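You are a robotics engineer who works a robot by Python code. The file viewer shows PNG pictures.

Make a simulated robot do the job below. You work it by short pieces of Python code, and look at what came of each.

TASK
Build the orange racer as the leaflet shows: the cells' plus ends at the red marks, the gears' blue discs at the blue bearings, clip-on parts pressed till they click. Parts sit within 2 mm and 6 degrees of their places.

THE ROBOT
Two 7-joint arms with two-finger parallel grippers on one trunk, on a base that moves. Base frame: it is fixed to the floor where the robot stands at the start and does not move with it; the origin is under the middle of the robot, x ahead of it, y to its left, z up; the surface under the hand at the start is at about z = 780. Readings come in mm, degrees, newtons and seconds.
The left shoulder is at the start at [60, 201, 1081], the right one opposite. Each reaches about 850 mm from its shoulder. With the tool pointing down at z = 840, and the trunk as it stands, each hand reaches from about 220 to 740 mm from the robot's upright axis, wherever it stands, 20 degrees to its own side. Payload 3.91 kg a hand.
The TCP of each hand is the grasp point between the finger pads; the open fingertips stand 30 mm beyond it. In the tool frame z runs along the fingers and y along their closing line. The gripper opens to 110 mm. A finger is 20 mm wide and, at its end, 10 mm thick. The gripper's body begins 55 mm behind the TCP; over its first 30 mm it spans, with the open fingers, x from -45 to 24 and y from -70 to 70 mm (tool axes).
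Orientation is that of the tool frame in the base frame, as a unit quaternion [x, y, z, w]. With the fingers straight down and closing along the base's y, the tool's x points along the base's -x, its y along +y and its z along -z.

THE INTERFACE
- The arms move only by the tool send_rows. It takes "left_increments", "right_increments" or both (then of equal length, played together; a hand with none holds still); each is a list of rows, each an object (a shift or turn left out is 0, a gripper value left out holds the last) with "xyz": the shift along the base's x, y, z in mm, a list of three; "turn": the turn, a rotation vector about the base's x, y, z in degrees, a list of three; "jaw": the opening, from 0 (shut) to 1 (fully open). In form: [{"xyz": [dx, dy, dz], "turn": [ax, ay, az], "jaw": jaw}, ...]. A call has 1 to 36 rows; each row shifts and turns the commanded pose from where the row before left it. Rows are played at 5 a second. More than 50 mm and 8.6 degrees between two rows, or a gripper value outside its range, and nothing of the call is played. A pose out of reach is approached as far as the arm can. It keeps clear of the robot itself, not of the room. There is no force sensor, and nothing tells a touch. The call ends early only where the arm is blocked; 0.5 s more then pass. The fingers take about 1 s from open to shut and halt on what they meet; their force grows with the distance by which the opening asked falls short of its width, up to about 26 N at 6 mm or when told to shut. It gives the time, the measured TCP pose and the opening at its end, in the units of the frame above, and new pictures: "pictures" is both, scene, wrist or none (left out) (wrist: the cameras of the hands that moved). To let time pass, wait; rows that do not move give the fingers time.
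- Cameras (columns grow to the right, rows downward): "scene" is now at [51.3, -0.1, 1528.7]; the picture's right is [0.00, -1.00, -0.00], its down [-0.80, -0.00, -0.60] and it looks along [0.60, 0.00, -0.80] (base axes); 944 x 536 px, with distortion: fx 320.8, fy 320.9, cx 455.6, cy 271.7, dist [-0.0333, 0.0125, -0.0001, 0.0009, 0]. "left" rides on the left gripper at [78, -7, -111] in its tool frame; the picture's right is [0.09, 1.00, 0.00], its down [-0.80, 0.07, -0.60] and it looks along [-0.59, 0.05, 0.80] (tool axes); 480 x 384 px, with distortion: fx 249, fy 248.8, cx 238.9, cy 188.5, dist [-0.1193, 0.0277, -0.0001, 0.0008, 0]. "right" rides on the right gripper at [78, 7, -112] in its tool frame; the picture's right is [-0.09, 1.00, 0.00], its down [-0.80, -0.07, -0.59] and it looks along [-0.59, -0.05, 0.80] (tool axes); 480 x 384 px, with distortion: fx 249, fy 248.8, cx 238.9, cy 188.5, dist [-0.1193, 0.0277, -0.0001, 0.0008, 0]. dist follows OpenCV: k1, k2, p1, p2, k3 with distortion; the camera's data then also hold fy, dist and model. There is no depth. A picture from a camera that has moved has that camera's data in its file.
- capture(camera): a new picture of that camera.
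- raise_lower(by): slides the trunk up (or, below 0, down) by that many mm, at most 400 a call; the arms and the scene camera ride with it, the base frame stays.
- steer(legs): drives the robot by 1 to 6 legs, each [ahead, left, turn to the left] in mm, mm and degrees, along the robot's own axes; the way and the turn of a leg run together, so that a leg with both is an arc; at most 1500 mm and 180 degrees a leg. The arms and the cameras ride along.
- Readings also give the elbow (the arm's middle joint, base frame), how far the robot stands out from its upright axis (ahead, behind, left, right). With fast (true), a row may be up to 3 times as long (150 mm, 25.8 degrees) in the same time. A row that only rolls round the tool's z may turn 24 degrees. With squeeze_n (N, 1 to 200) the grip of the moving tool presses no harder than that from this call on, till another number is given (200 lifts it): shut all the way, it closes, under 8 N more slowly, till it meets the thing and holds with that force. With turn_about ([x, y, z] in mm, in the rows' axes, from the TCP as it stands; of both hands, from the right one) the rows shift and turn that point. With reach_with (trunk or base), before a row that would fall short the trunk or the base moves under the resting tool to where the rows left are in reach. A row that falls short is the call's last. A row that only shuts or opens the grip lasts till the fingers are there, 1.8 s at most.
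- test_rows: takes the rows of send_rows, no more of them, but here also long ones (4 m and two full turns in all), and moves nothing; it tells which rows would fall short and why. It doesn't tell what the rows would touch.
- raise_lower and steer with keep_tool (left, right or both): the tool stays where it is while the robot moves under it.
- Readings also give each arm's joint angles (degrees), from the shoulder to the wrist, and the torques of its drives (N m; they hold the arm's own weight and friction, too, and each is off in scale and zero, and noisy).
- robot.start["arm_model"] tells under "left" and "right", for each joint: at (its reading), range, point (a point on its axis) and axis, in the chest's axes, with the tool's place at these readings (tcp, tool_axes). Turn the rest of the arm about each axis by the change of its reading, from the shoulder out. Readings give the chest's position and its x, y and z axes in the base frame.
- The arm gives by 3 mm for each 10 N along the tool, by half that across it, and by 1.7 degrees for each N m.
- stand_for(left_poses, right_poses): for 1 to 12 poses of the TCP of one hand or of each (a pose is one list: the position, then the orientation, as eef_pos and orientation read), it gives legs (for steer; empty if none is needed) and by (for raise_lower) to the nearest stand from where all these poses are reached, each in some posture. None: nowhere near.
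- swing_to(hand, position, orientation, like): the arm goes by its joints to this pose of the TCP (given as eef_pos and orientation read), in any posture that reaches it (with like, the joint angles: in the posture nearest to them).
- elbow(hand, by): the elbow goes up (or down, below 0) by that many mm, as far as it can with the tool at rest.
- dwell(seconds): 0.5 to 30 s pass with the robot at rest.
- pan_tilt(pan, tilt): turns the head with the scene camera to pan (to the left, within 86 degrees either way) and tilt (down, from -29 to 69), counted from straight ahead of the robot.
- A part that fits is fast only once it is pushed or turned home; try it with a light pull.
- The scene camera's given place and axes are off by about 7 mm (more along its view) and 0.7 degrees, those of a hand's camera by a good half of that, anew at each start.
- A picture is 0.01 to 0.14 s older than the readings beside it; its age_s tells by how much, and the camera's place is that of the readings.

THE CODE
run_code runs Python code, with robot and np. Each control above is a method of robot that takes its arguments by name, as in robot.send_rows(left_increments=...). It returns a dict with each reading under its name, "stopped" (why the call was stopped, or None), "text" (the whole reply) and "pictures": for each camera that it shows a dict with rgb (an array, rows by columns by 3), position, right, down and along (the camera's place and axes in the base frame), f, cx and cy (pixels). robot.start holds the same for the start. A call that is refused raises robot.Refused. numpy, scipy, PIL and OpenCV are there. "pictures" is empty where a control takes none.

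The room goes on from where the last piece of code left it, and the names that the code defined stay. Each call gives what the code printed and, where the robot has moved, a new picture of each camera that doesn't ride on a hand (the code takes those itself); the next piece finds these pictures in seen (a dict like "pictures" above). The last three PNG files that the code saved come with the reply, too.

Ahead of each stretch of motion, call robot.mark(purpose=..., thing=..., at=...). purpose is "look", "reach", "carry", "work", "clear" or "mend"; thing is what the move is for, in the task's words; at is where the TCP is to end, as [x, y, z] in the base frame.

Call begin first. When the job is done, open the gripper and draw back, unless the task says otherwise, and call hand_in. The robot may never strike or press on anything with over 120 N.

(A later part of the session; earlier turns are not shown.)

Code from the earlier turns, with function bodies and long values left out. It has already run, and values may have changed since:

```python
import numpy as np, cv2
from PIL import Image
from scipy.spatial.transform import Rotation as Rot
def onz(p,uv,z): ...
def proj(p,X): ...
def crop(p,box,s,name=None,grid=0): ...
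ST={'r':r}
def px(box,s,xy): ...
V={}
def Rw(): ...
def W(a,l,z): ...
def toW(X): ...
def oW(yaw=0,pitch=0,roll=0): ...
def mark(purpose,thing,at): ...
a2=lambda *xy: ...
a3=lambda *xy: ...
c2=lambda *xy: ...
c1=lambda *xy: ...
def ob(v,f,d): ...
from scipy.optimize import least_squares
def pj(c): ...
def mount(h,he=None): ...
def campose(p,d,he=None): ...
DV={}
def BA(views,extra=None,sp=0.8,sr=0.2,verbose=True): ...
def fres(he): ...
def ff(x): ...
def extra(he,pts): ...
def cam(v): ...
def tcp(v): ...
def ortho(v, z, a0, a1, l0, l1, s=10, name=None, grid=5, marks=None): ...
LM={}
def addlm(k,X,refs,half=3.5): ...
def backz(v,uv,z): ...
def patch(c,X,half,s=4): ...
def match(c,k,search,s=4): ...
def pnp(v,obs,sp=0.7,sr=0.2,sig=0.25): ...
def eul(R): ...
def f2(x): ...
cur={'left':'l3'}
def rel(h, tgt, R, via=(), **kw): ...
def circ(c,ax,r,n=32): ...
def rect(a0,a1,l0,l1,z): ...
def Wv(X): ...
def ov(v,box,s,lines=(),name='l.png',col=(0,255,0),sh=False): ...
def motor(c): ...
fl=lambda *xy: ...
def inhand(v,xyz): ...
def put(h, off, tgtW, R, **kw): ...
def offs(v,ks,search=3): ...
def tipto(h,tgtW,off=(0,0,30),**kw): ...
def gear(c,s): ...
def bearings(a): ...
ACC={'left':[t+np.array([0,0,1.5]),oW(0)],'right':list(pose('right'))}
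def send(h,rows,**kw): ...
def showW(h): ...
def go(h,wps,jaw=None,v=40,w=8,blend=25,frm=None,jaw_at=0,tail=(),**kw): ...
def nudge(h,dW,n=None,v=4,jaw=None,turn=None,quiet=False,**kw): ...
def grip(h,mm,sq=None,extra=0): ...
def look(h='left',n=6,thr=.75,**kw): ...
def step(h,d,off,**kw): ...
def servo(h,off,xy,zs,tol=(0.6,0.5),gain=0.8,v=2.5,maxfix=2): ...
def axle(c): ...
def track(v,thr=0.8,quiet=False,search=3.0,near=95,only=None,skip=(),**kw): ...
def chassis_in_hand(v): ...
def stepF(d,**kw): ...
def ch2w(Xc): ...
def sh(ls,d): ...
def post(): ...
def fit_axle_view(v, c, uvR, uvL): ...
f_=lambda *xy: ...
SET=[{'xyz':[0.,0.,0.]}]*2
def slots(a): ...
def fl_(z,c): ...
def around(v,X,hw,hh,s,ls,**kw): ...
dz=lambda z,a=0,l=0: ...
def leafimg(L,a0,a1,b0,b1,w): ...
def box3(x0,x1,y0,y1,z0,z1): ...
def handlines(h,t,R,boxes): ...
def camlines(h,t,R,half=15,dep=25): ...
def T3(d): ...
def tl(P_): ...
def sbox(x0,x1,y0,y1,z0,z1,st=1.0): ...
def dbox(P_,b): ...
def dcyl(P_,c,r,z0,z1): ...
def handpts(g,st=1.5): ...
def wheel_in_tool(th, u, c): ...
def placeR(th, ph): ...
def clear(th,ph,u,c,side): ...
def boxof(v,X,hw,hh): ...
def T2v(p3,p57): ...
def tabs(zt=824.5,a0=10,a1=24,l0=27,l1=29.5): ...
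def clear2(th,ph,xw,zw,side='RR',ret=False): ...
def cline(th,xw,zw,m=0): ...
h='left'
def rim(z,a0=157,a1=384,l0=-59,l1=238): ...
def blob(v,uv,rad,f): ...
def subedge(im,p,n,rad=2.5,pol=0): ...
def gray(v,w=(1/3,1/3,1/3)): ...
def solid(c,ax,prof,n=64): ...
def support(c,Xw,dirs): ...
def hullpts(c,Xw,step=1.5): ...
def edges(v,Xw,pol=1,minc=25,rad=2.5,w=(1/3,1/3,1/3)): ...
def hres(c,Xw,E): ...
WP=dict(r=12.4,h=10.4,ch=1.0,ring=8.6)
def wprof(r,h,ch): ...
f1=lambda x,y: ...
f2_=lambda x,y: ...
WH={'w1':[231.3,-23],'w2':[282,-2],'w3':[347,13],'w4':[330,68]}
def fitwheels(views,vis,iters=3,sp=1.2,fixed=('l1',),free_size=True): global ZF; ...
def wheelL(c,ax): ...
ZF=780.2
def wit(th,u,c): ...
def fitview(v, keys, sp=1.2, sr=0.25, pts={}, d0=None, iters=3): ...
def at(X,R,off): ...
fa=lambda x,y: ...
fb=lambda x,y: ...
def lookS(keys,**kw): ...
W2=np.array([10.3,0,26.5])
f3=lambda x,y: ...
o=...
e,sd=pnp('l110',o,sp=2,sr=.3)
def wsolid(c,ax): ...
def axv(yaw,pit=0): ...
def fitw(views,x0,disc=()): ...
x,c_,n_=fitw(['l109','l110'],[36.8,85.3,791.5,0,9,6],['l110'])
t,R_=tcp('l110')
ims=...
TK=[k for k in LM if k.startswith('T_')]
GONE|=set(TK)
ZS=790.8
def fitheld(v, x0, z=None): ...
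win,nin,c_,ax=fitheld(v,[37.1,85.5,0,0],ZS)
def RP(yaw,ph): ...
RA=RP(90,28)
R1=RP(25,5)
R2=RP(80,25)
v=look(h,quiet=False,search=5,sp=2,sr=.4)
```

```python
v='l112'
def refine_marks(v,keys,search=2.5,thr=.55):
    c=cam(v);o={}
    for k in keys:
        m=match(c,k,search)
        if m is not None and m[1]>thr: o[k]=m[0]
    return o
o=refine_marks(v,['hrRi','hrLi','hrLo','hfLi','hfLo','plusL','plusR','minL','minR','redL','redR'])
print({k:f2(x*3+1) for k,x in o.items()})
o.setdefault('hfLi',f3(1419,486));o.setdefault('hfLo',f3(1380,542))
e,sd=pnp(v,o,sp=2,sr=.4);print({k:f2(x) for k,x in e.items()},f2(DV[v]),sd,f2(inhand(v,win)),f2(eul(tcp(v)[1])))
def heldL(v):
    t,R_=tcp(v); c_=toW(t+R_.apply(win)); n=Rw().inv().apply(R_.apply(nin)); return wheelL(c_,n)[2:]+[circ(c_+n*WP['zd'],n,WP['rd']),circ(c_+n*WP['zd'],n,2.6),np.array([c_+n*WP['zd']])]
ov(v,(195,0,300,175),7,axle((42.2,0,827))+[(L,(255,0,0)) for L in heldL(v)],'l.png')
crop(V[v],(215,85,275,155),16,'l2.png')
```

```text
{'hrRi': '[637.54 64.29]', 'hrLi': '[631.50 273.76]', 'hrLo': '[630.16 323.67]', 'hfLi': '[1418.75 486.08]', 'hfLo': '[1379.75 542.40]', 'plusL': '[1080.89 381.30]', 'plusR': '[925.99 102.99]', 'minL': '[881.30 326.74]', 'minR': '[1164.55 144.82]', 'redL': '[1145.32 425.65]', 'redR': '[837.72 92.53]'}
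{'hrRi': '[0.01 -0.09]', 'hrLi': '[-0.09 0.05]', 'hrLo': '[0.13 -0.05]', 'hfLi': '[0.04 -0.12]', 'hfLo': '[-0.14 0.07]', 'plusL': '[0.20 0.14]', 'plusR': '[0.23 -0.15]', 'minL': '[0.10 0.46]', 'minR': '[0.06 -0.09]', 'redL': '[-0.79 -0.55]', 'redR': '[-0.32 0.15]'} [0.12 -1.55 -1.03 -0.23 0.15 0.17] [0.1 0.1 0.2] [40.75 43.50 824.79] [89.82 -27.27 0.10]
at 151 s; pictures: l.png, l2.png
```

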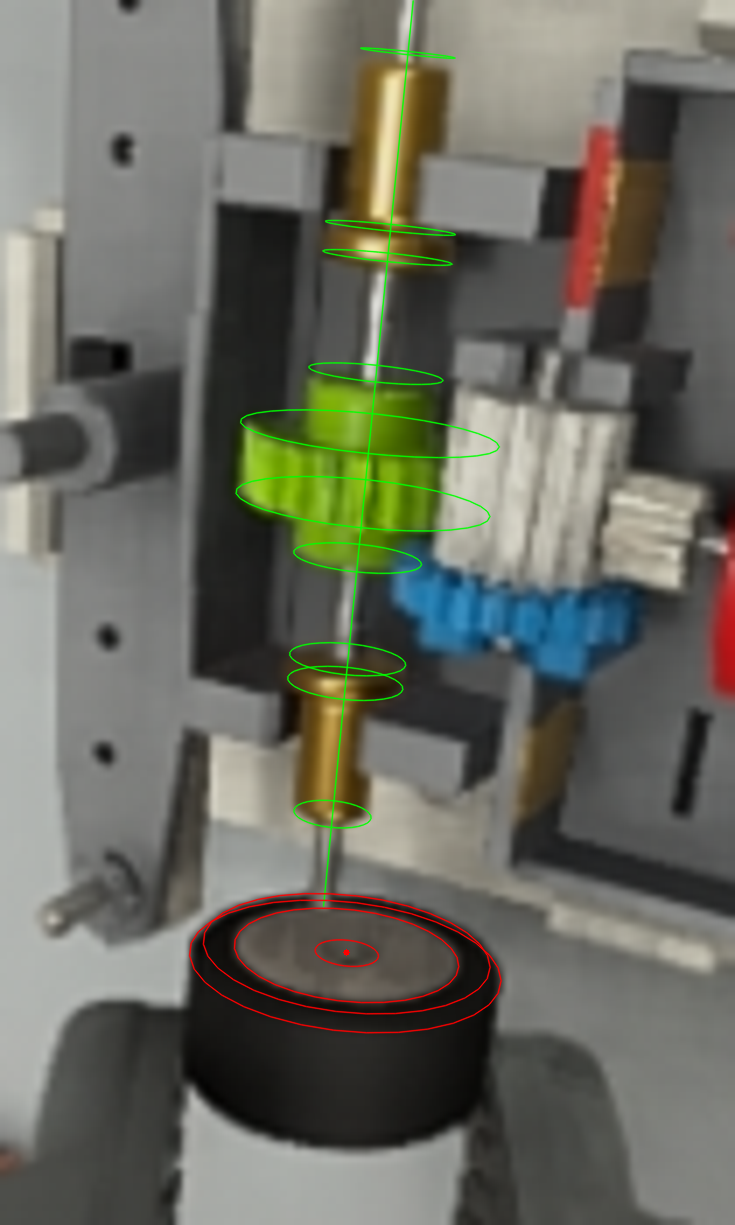

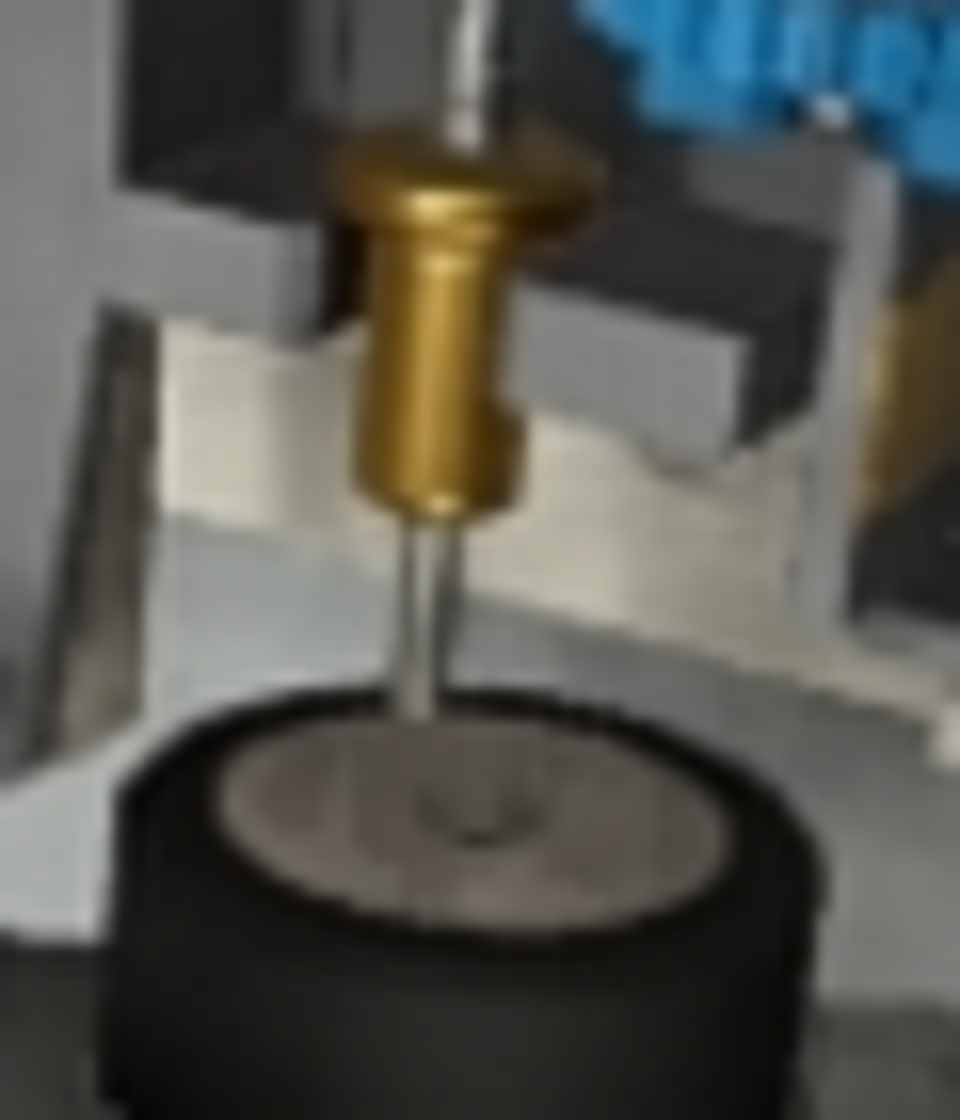

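```python
def mkset(pre,v,o):
    ks=[]
    for k in o:
        addlm(pre+k,onz(cam(v),[o[k]],LM[k]['X'][2])[0],[v],3.5); ks.append(pre+k)
    GONE.update(ks); return ks
KS=mkset('A_','l112',o)
def hole(v):
    t,R_=tcp(v); return toW(t+R_.apply(win+nin*WP['zd']))
def wstep(d,v=3,rows=None,pic=True,tail=()):
    a=hole(cur[h])
    if rows is None:
        n=max(1,int(np.ceil(np.linalg.norm(d)/v))); rows=[dz(d[2]/n,d[0]/n,d[1]/n) for i in range(n)]
    send(h,rows+list(tail)); vv=lookS(KS,search=4,quiet=True); b=hole(vv)
    print(vv,'cmd',f2(d),'got',f2(b-a),'hole',f2(b),'ypr',f2(eul(tcp(vv)[1])),'n',len(V[vv]['obs']),'err',f2(V[vv]['err'][:3]),'gap',V[vv]['gap'],'tq',ST['r'][h+'_joint torques'])
    if pic: wpic(vv)
    return b
AX=np.array([42.15,0.4,827.])
def wpic(v):
    a=ov(v,(210,75,280,170),10,axle(AX)+[(L,(255,0,0)) for L in heldL(v)[2:]],None); b=np.array(crop(V[v],(210,75,280,170),10))
    Image.fromarray(np.hstack([a,b])).save('l.png')
print(hole('l112'))
b=wstep([1.4,-2.3,2.2],v=2)
```

```text
[ 40.8  37.6 824.7]
l113 cmd [1.40 -2.30 2.20] got [1.96 -2.64 2.64] hole [42.71 34.99 827.39] ypr [89.68 -27.34 0.19] n 11 err [-0.56 -0.87 -1.89] gap 24.9 tq [-2.98, -7.97, -1.27, -0.8, 0.04, -0.65, 0.02]
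at 152 s; pictures: scene, l.png
```

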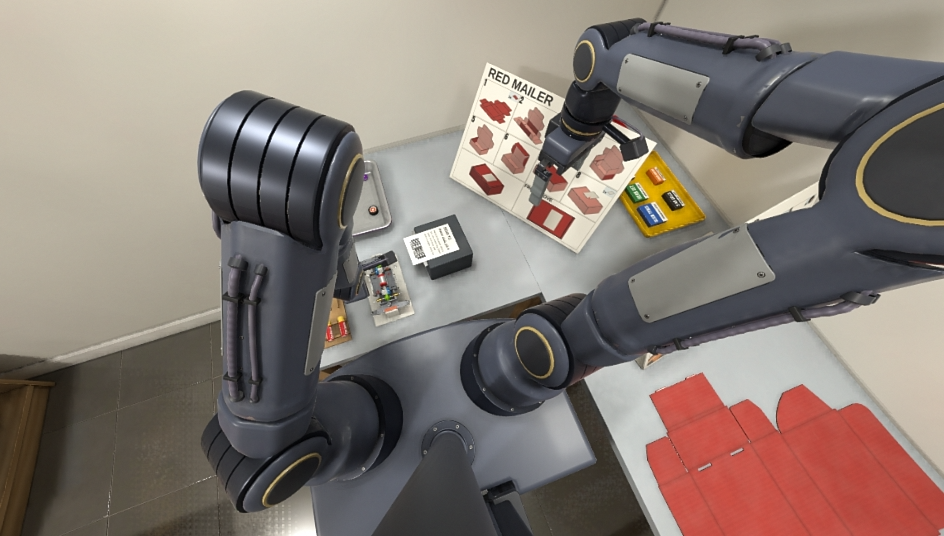

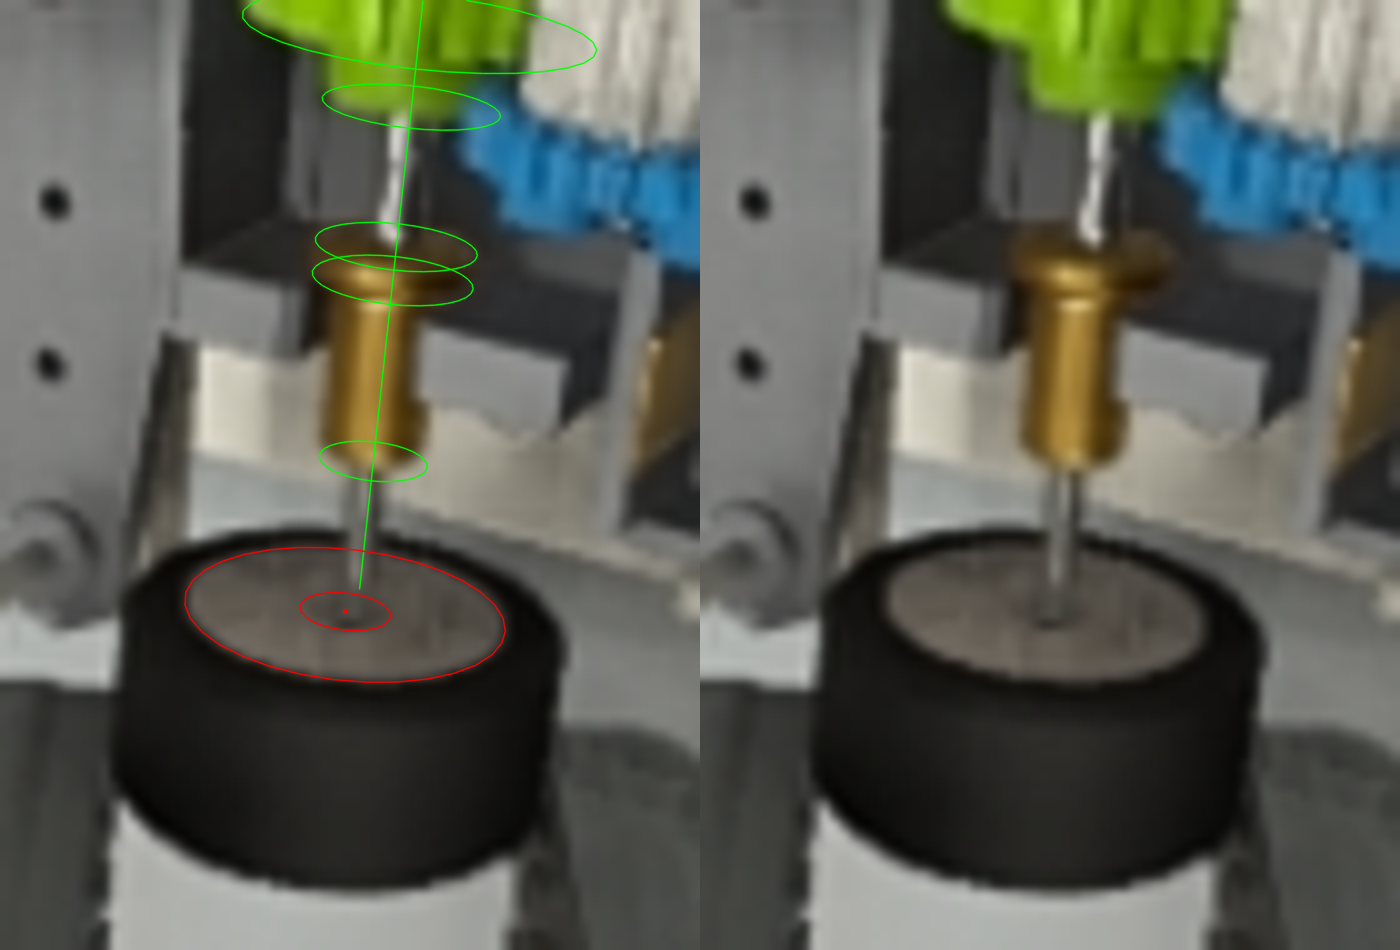

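```python
b=wstep([-.45,-4.5,-.3],rows=[dz(-.3,-.45,-1.2),dz(0,0,-1.6),dz(0,0,-1.7)])
```

```text
l114 cmd [-0.45 -4.50 -0.30] got [-1.15 -4.20 -0.67] hole [41.56 30.79 826.71] ypr [89.80 -27.30 -0.12] n 11 err [-1.24 -0.45 -2.34] gap 24.9 tq [-2.79, -8.05, -1.19, -0.74, -0.02, -0.63, 0.02]
at 153 s; pictures: scene, l.png
```

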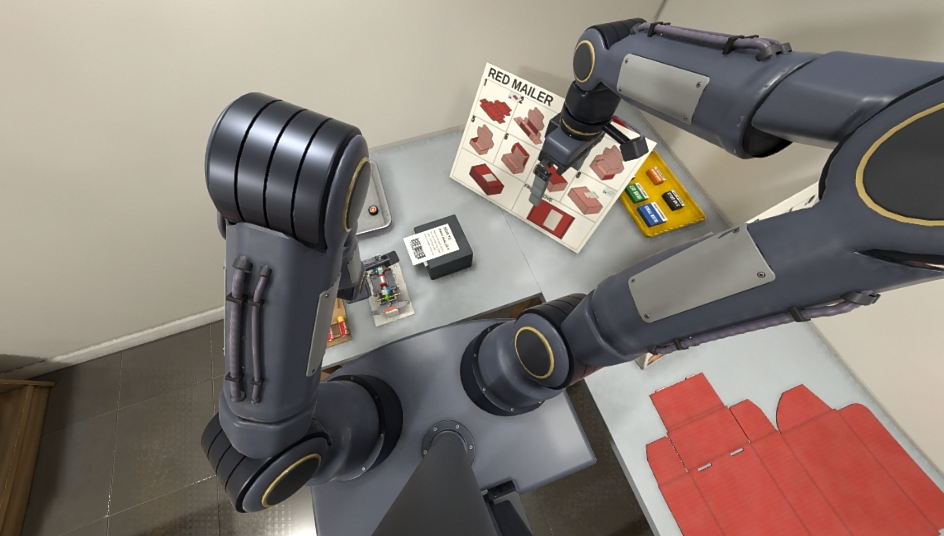

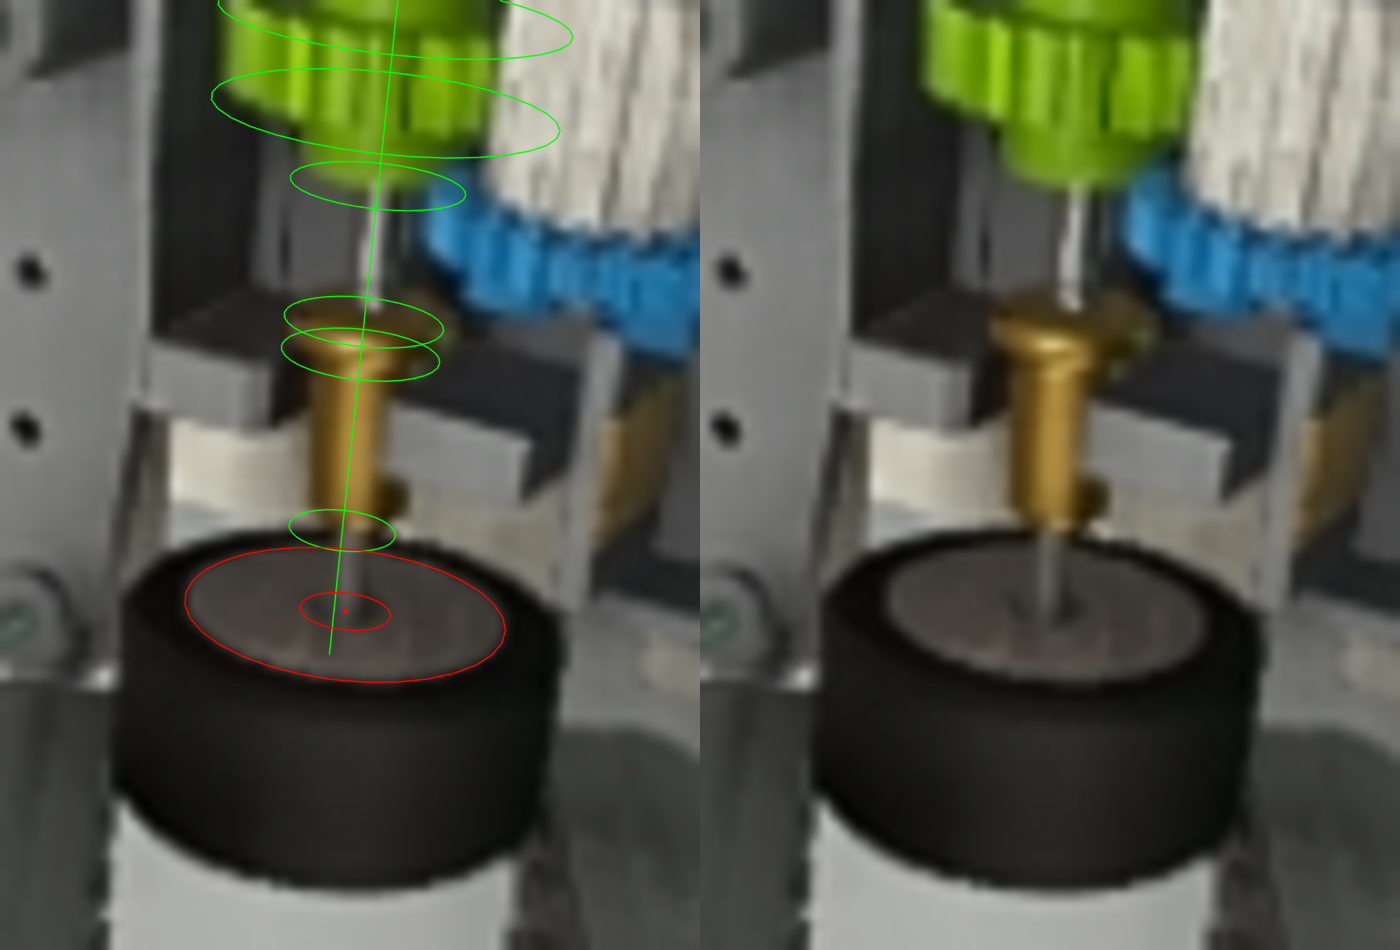

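```python
mark('work','first wheel',at((42.2,30.5,827),RA,win))
b=wstep([.3,-7,0],v=1.8)
```

```text
l115 cmd [0.30 -7.00 0.00] got [0.14 -4.86 0.31] hole [41.70 25.93 827.03] ypr [90.79 -27.23 0.10] n 10 err [-1.71 1.38 -1.95] gap 24.9 tq [-3.5, -7.79, -0.81, -1.65, 0.05, -0.82, 0.06]
at 154 s; pictures: scene, l.png
```

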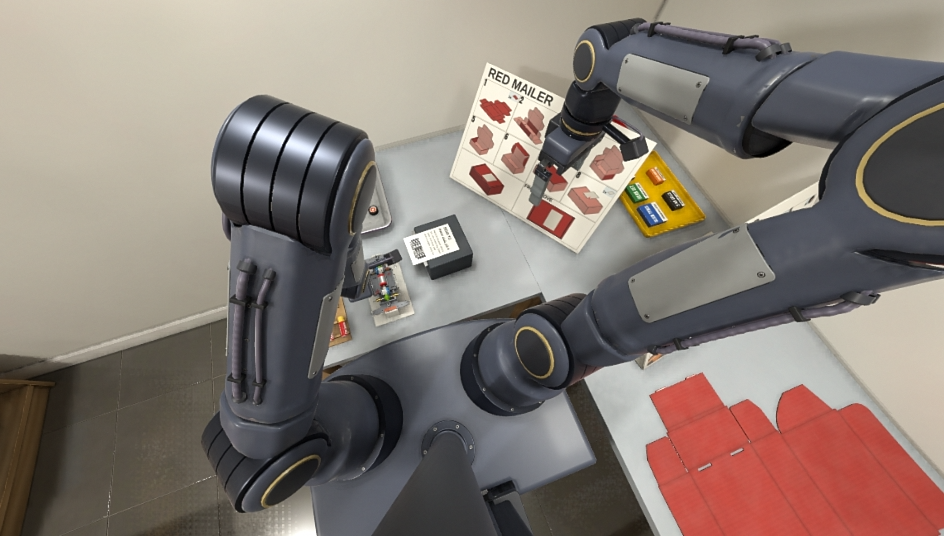

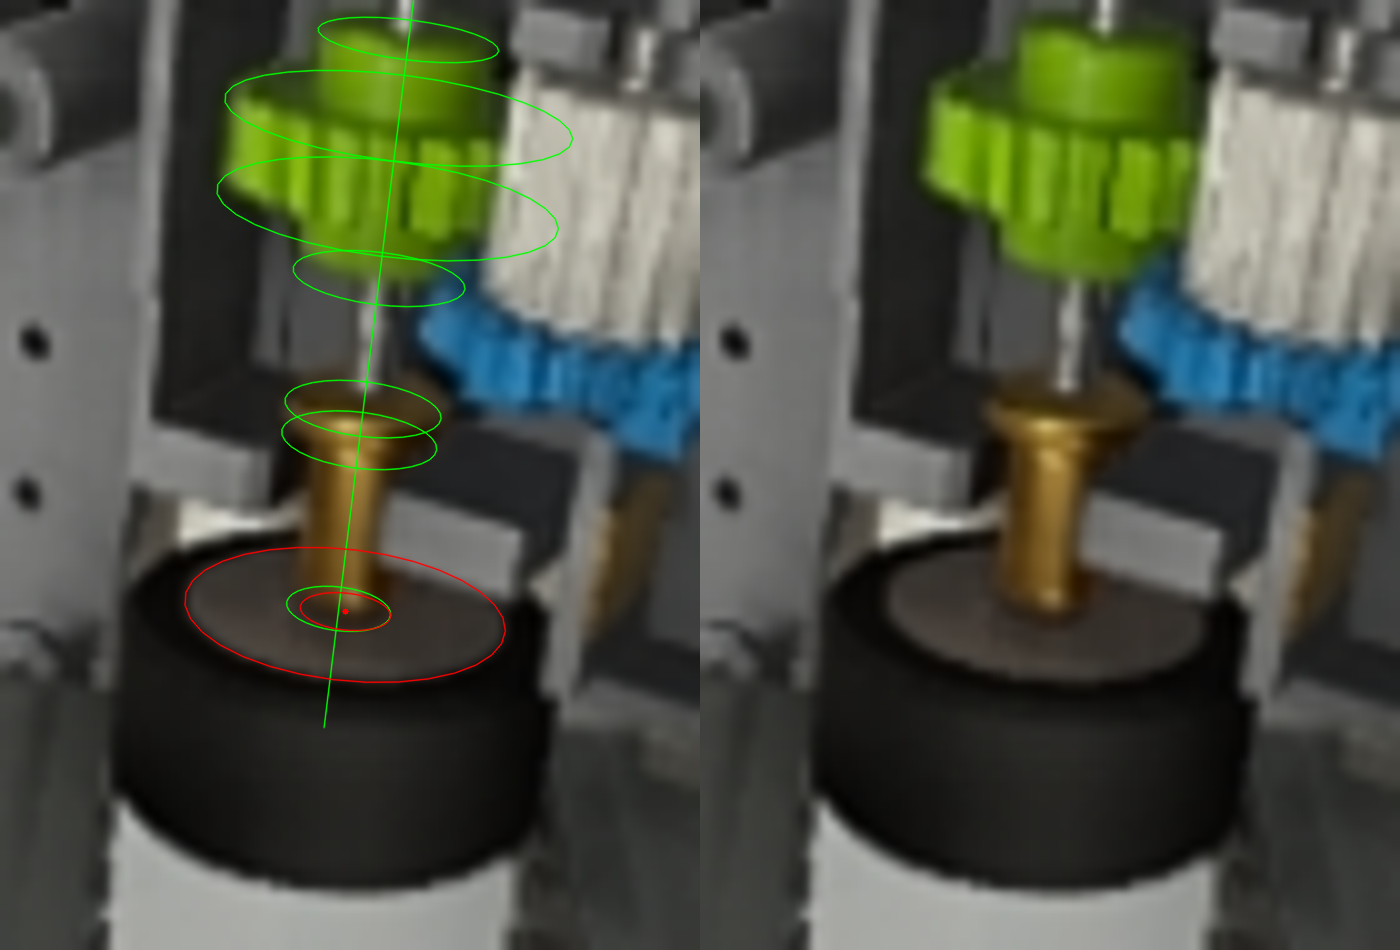

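```python
def jac(q=None):
    m=robot.start['arm_model']['left']; q=np.array(ST['r']['left_joint angles'] if q is None else q)
    Rr=Rot.identity();t=np.zeros(3);ax=[];pt=[]
    for i in range(7):
        a=Rr.apply(m['axis'][i]);p=Rr.apply(m['point'][i])+t;ax.append(a);pt.append(p)
        dR=Rot.from_rotvec(a*(q[i]-m['at'][i]),degrees=True); t=dR.apply(t-p)+p; Rr=dR*Rr
    tc=Rr.apply(m['tcp'])+t; zt=Rr.apply(np.array(m['tool_axes'])[2]); X=tc+27*zt
    C=np.array(ST['r']['chest axes']).reshape(3,3)
    J=np.array([np.cross(a,X-p)/1000 for a,p in zip(ax,pt)])@C
    return Rw().inv().apply(J)
def force(t0): 
    J=jac(); d=np.array(ST['r']['left_joint torques'])-np.array(t0); w=np.array([1,1,1,1,3,3,3.])
    return np.linalg.lstsq(J*w[:,None],d*w,rcond=None)[0]
TQ0=[-2.9,-8.0,-1.23,-0.77,0.0,-0.64,0.02]
print(jac().round(2).tolist(),force(TQ0))
b=wstep([0,-2.5,-.2],v=1.3); print(force(TQ0))
crop(V[cur[h]],(180,0,480,230),4,'l2.png')
```

```text
[[0.03, 0.3, -0.11], [-0.14, 0.16, -0.26], [-0.22, -0.35, -0.11], [-0.43, 0.31, -0.12], [0.03, 0.06, 0.02], [-0.17, 0.12, -0.09], [-0.0, -0.0, -0.0]] [ 1.1 -1.5 -1.7]
l116 cmd [0.00 -2.50 -0.20] got [-0.08 -1.01 0.31] hole [41.61 24.92 827.34] ypr [90.79 -27.24 0.08] n 9 err [-1.79 2.88 -1.45] gap 24.9 tq [-4.23, -8.47, -0.63, -2.85, 0.01, -1.26, 0.13]
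[ 2.1 -3.2 -0.6]
at 155 s; pictures: scene, l.png, l2.png
```

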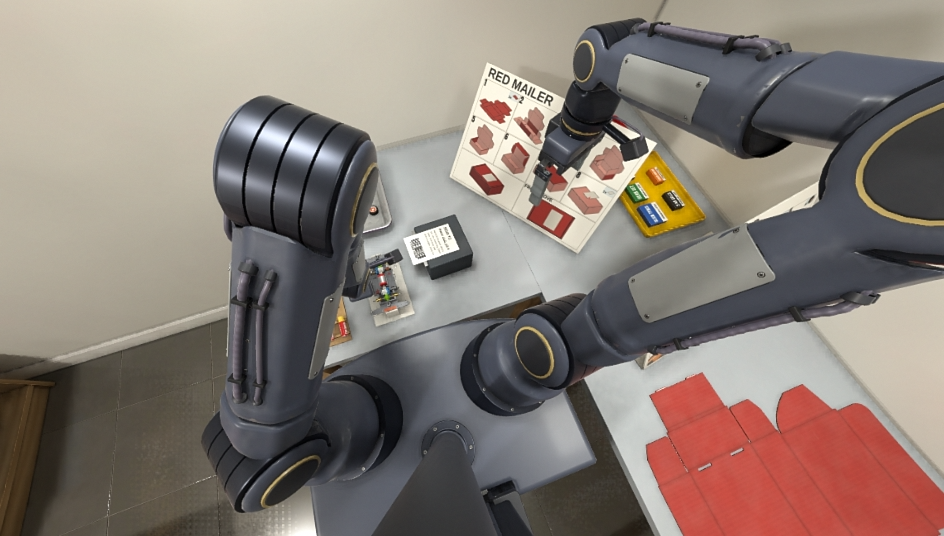

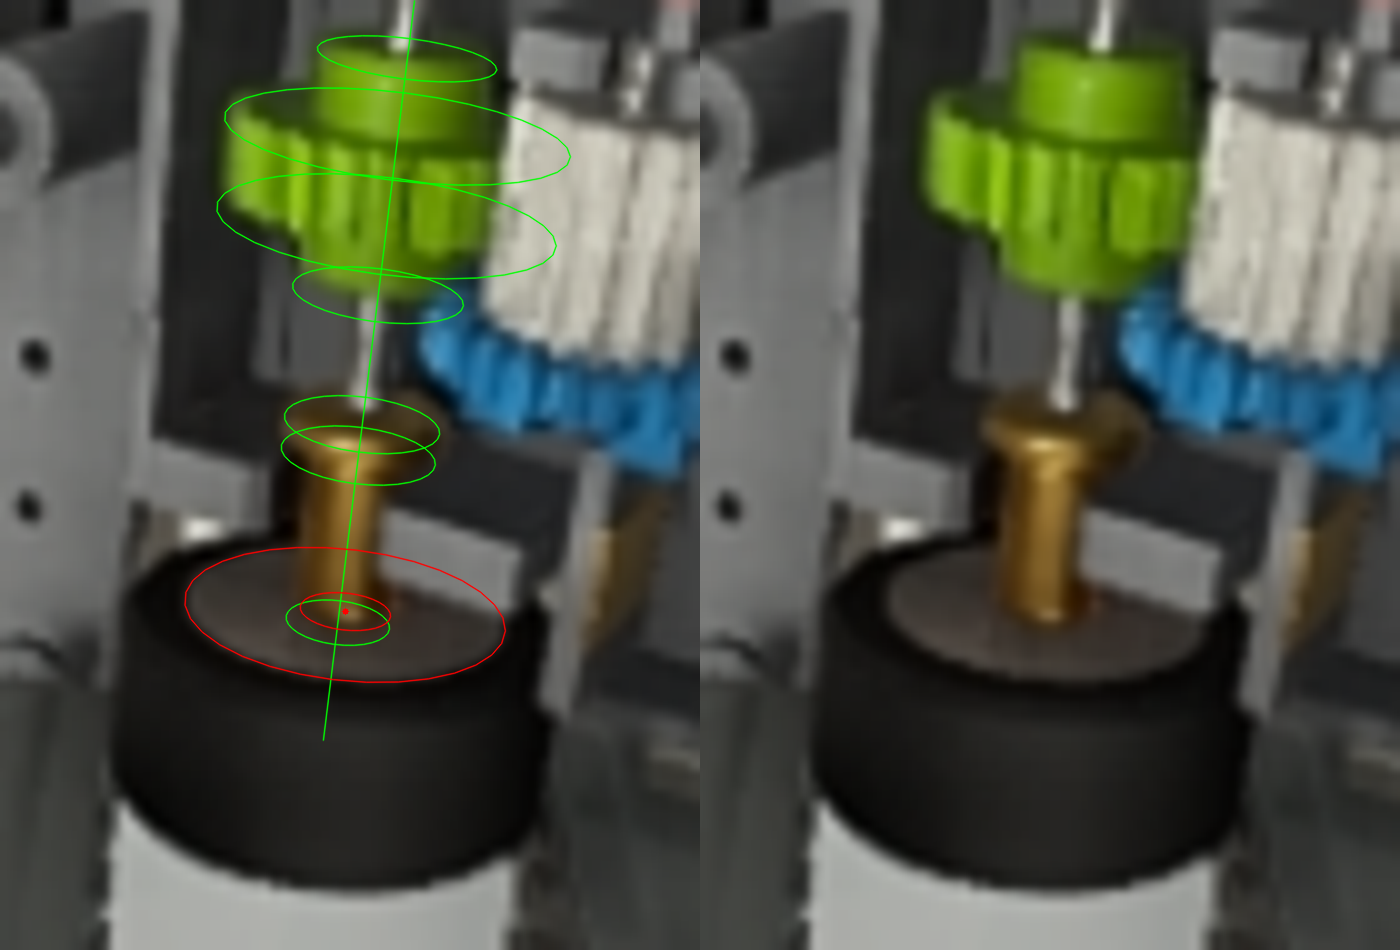

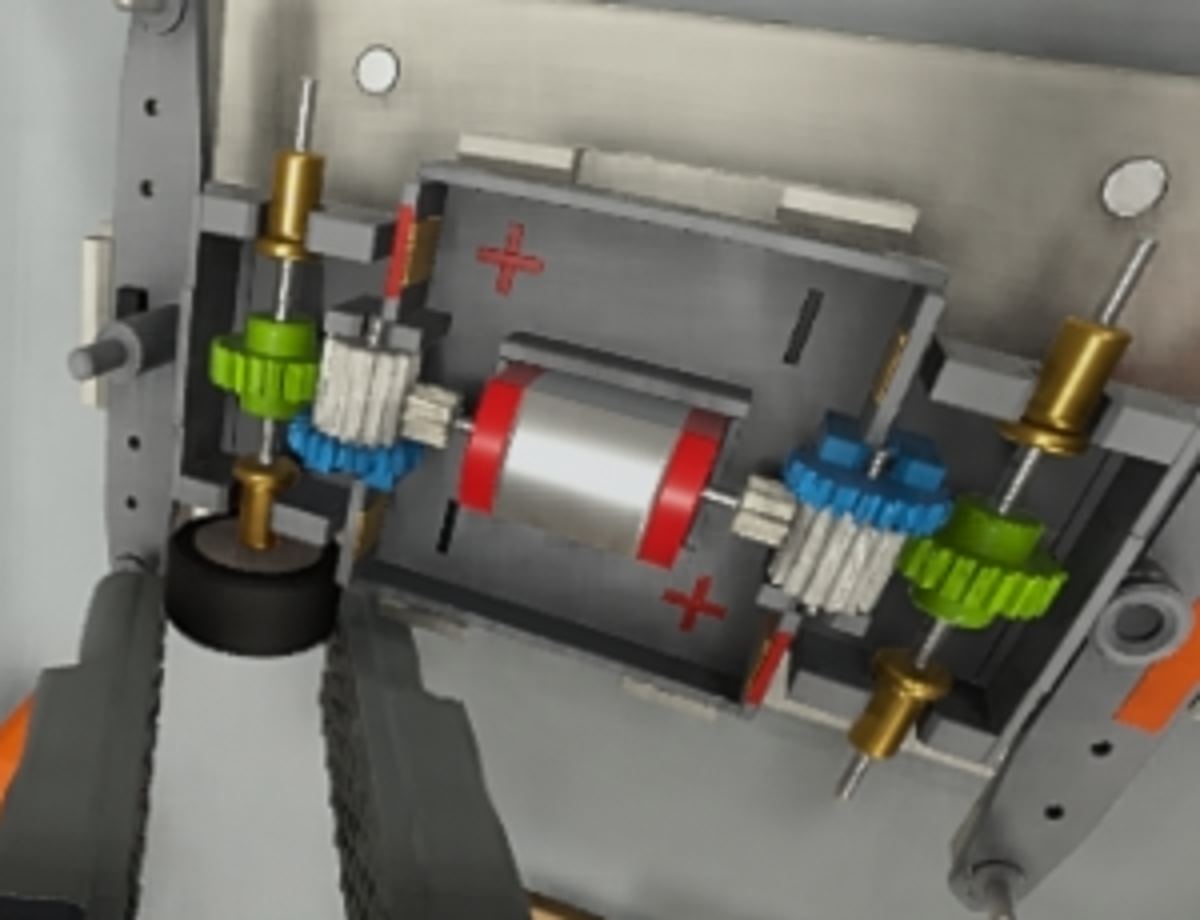

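```python
b=wstep([0,-1.3,0],v=1.3,pic=False); print(force(TQ0))
b=wstep([0.2,7.5,-0.2],v=2.5); print(force(TQ0))
crop(V[cur[h]],(180,0,480,230),4,'l2.png')
```

```text
l117 cmd [0.00 -1.30 0.00] got [-0.11 -0.10 0.10] hole [41.50 24.82 827.43] ypr [91.12 -27.28 -0.04] n 9 err [-2.00 4.06 -1.39] gap 24.9 tq [-4.25, -8.98, 0.36, -3.44, -0.11, -1.69, 0.17]
[ 2.8 -5.4 -1.2]
l118 cmd [0.20 7.50 -0.20] got [1.05 1.25 0.38] hole [42.55 26.07 827.82] ypr [88.93 -27.42 -0.25] n 11 err [-0.51 -1.63 -0.89] gap 24.9 tq [-3.43, -8.18, -1.33, -0.14, 0.13, -0.69, 0.05]
[-1.5  0.4  3. ]
at 156 s; pictures: scene, l.png, l2.png
```

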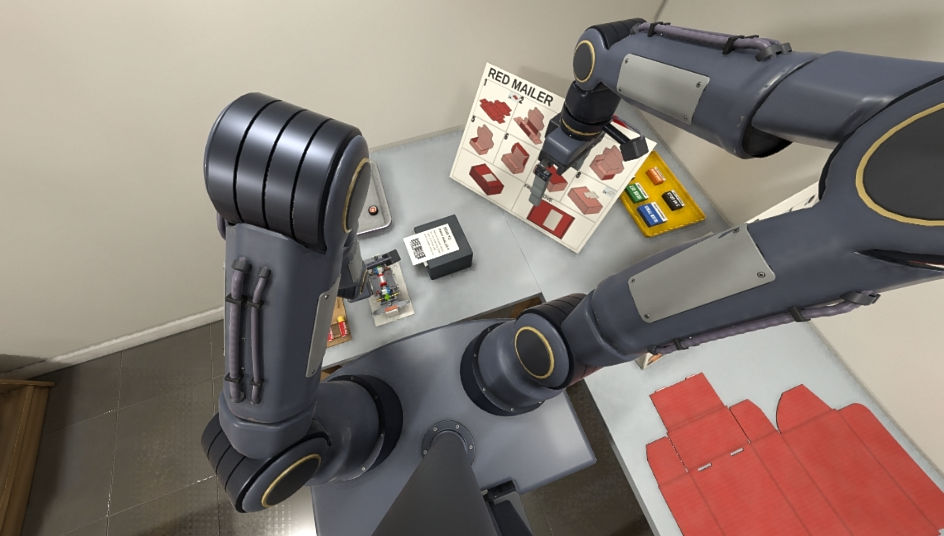

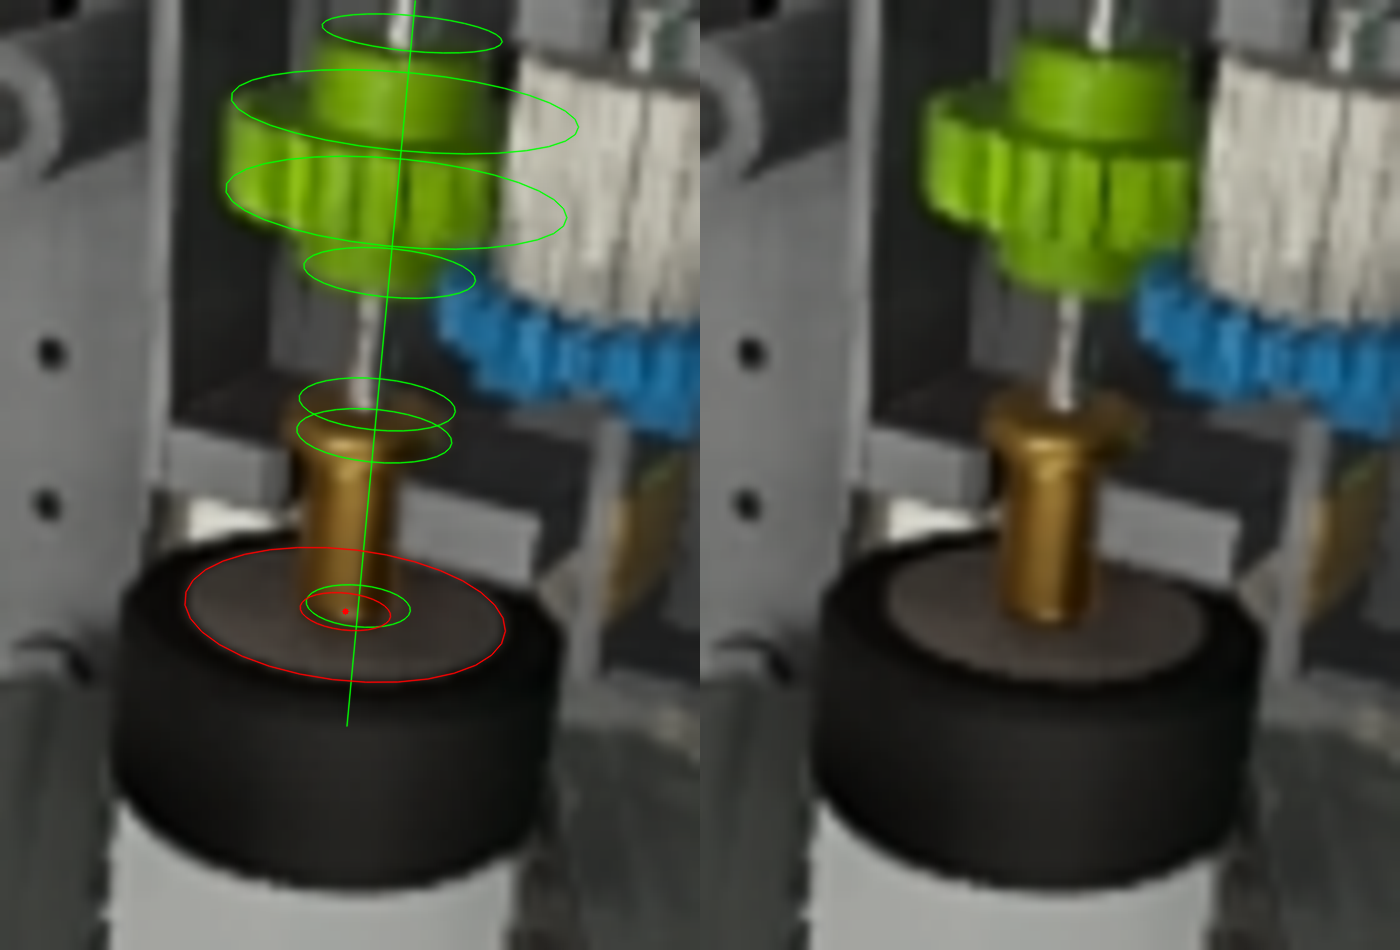

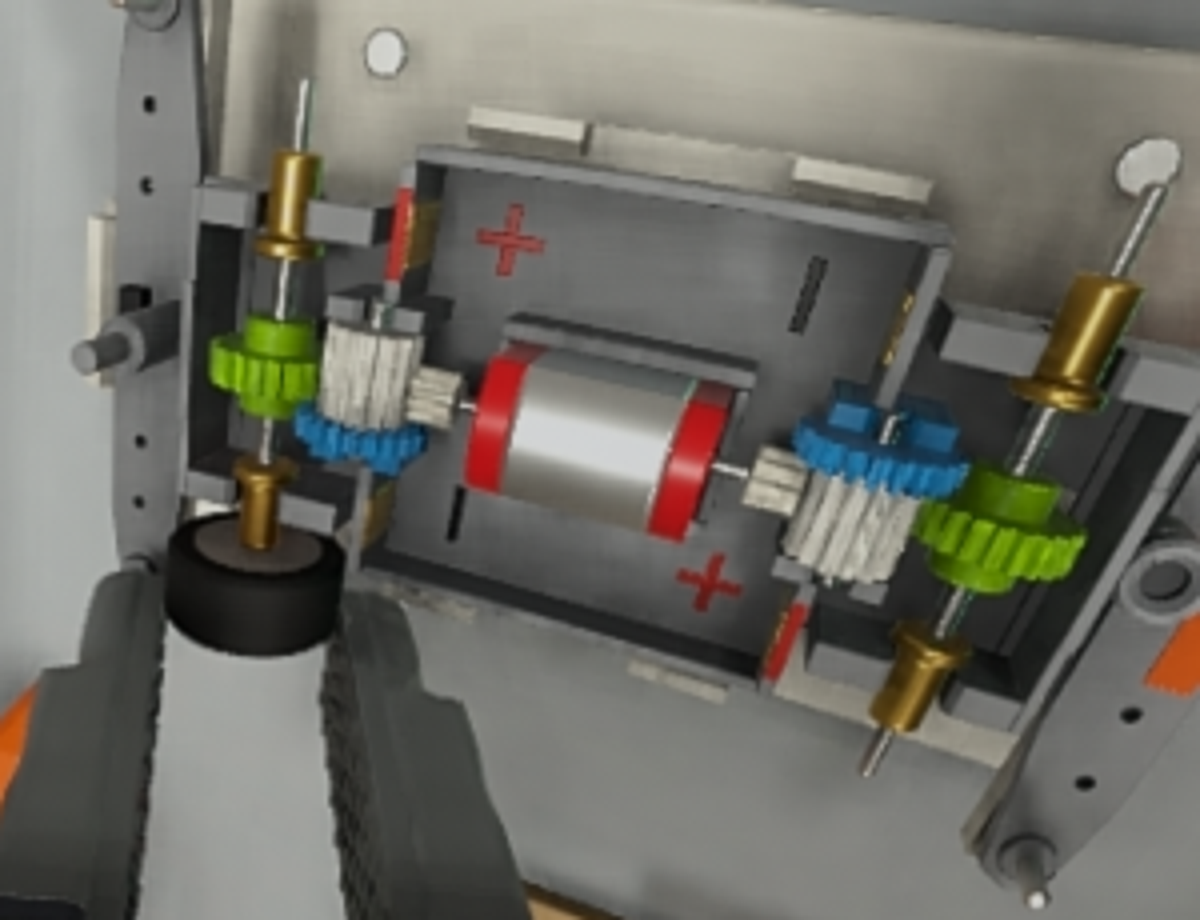

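```python
mark('clear','first wheel',ACC[h][0]+Rw().apply([0,14,4]))
send(h,[dz(-.7,-.2,-.6),{'jaw':31/110}])
v=lookS(KS,search=4,quiet=True); wpic(v); print(f2(hole(v)))
print(f2(toW(cam('l105')['position'])))
def oP(yaw,pitch): return Rw()*Rot.from_euler('z',yaw,degrees=True)*Rw().inv()*oW(0,pitch)
def wit(th,u,c):
    t=np.radians(th); up=WP['h']/2-c
    return np.array([9.3-(u*np.cos(t)+up*np.sin(t)),0,31.5+u*np.sin(t)-up*np.cos(t)])
print(wit(43,2.6,1.2))
```

```text
[42.31 25.73 826.24]
[142.44 -11.91 837.34]
[ 4.   0.  29.7]
at 157 s; pictures: scene, l.png
```

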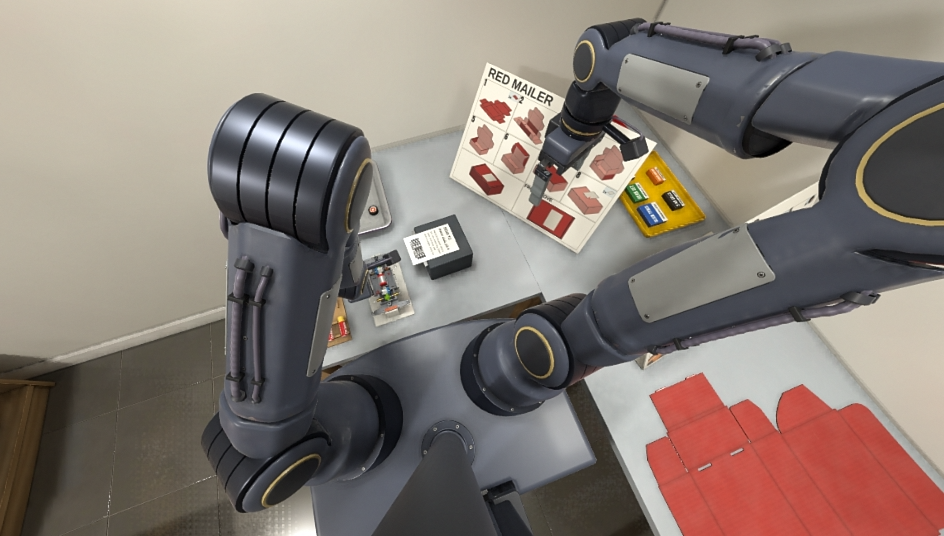

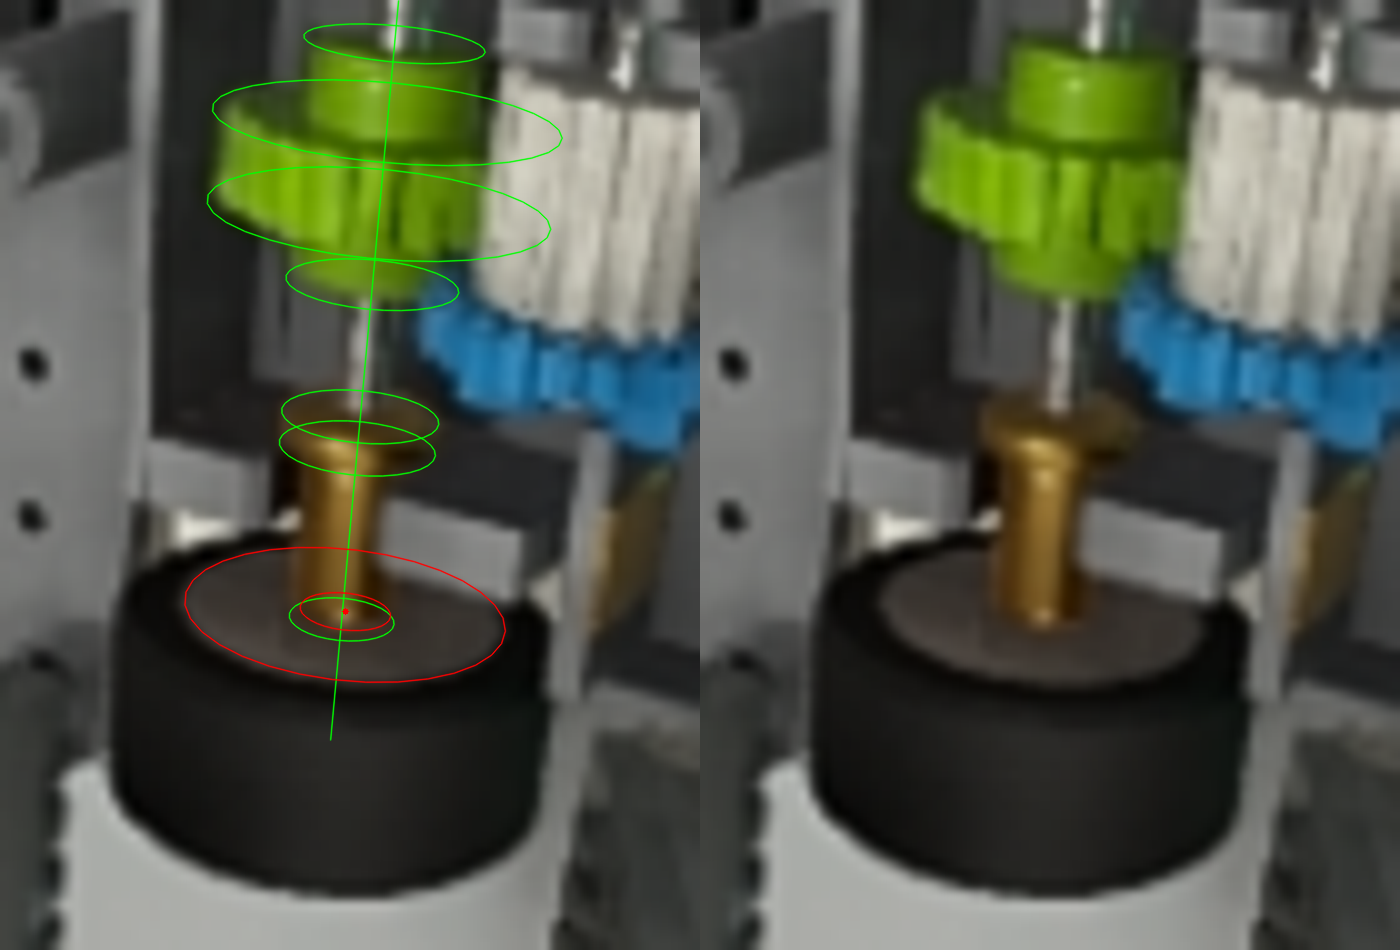

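```python
wt=wit(43,2.6,1.3)
def coarse(v,keys,R_=9):
    c=cam(v); g=gray(v); m=np.zeros((384*2,480*2),np.uint8)
    for k in keys:
        uv=proj(c,Wv(solid((*WH[k],ZF+WP['h']/2),(0,0,1),wprof(WP['r'],WP['h'],WP['ch']))))
        cv2.fillConvexPoly(m,cv2.convexHull(np.round(uv*2+.5).astype(np.int32)),255)
    m=cv2.resize(m,(480,384),interpolation=cv2.INTER_AREA).astype(np.float32)/255
    k3=np.ones((5,5),np.uint8); T=(cv2.dilate(m,k3)-m)-(m-cv2.erode(m,k3))
    best=max(((np.roll(T,(j,i),(0,1))*np.minimum(g,120)).sum(),i,j) for i in range(-R_,R_+1) for j in range(-R_,R_+1))
    dist=np.linalg.norm(W(*WH[keys[0]],786)-c['position'])
    return -(best[1]*c['right']+best[2]*c['down'])*dist/249
def lookW(keys,d0):
    v=look(h,quiet=True,only=()); DV[v]=np.array(d0,float); DV[v][:3]+=coarse(v,keys); fitview(v,keys,d0=DV[v].copy(),sp=2.0); return v
def showtray(v,keys):
    ov(v,(140,60,360,200),6,sum([wheelL((*WH[k],ZF+WP['h']/2),(0,0,1))[2:] for k in keys],[]),'l.png')
k='w4'; RK=oP(30,43); tgt=np.array([*WH[k],ZF+WP['h']/2]); back=Rot.from_euler('z',30,degrees=True).apply([-1,0,0])
p0,R0=ACC[h]
mark('reach','second wheel',at(tgt,RK,wt))
Ra=oP(70,22); Rb=oP(36,40)
wps=[(p0+Rw().apply([0,14,2]),R0),(at((75,62,872),Ra,wt),Ra),(at((275,55,852),Rb,wt),Rb),(at(tgt+back*5+[0,0,20],RK,wt),RK)]
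r=go(h,wps,v=34,w=7,blend=25,jaw=32,jaw_at=2,tail=SET)
v=lookW([k],np.r_[Rw().apply(back*2.5),0,0,0]); print(f2(inhand(v,wt)-tgt),f2(eul(tcp(v)[1])),f2(eul(RK)))
showtray(v,['w4','w3']); crop(V[v],(0,0,480,260),3,'l2.png')
```

```text
left W [310.9  57.7 829.3] ypr [30.   0.5 42.8] err [-0.6 -0.1 -1.6] gap 31.6 q [-42.1, 82.7, -46.7, 75.9, -29.0, 18.1, 88.8] tq [-5.61, -13.43, -3.07, -4.38, -0.16, -0.2, 0.07] t 160.7
l120 d [-2.78 -1.18 -0.32 0.14 0.43 -0.00] cost 40.5 81
[-7.53 -4.45 17.89] [29.98 0.74 42.43] [30.00 0.00 43.00]
at 161 s; pictures: scene, l.png, l2.png
```

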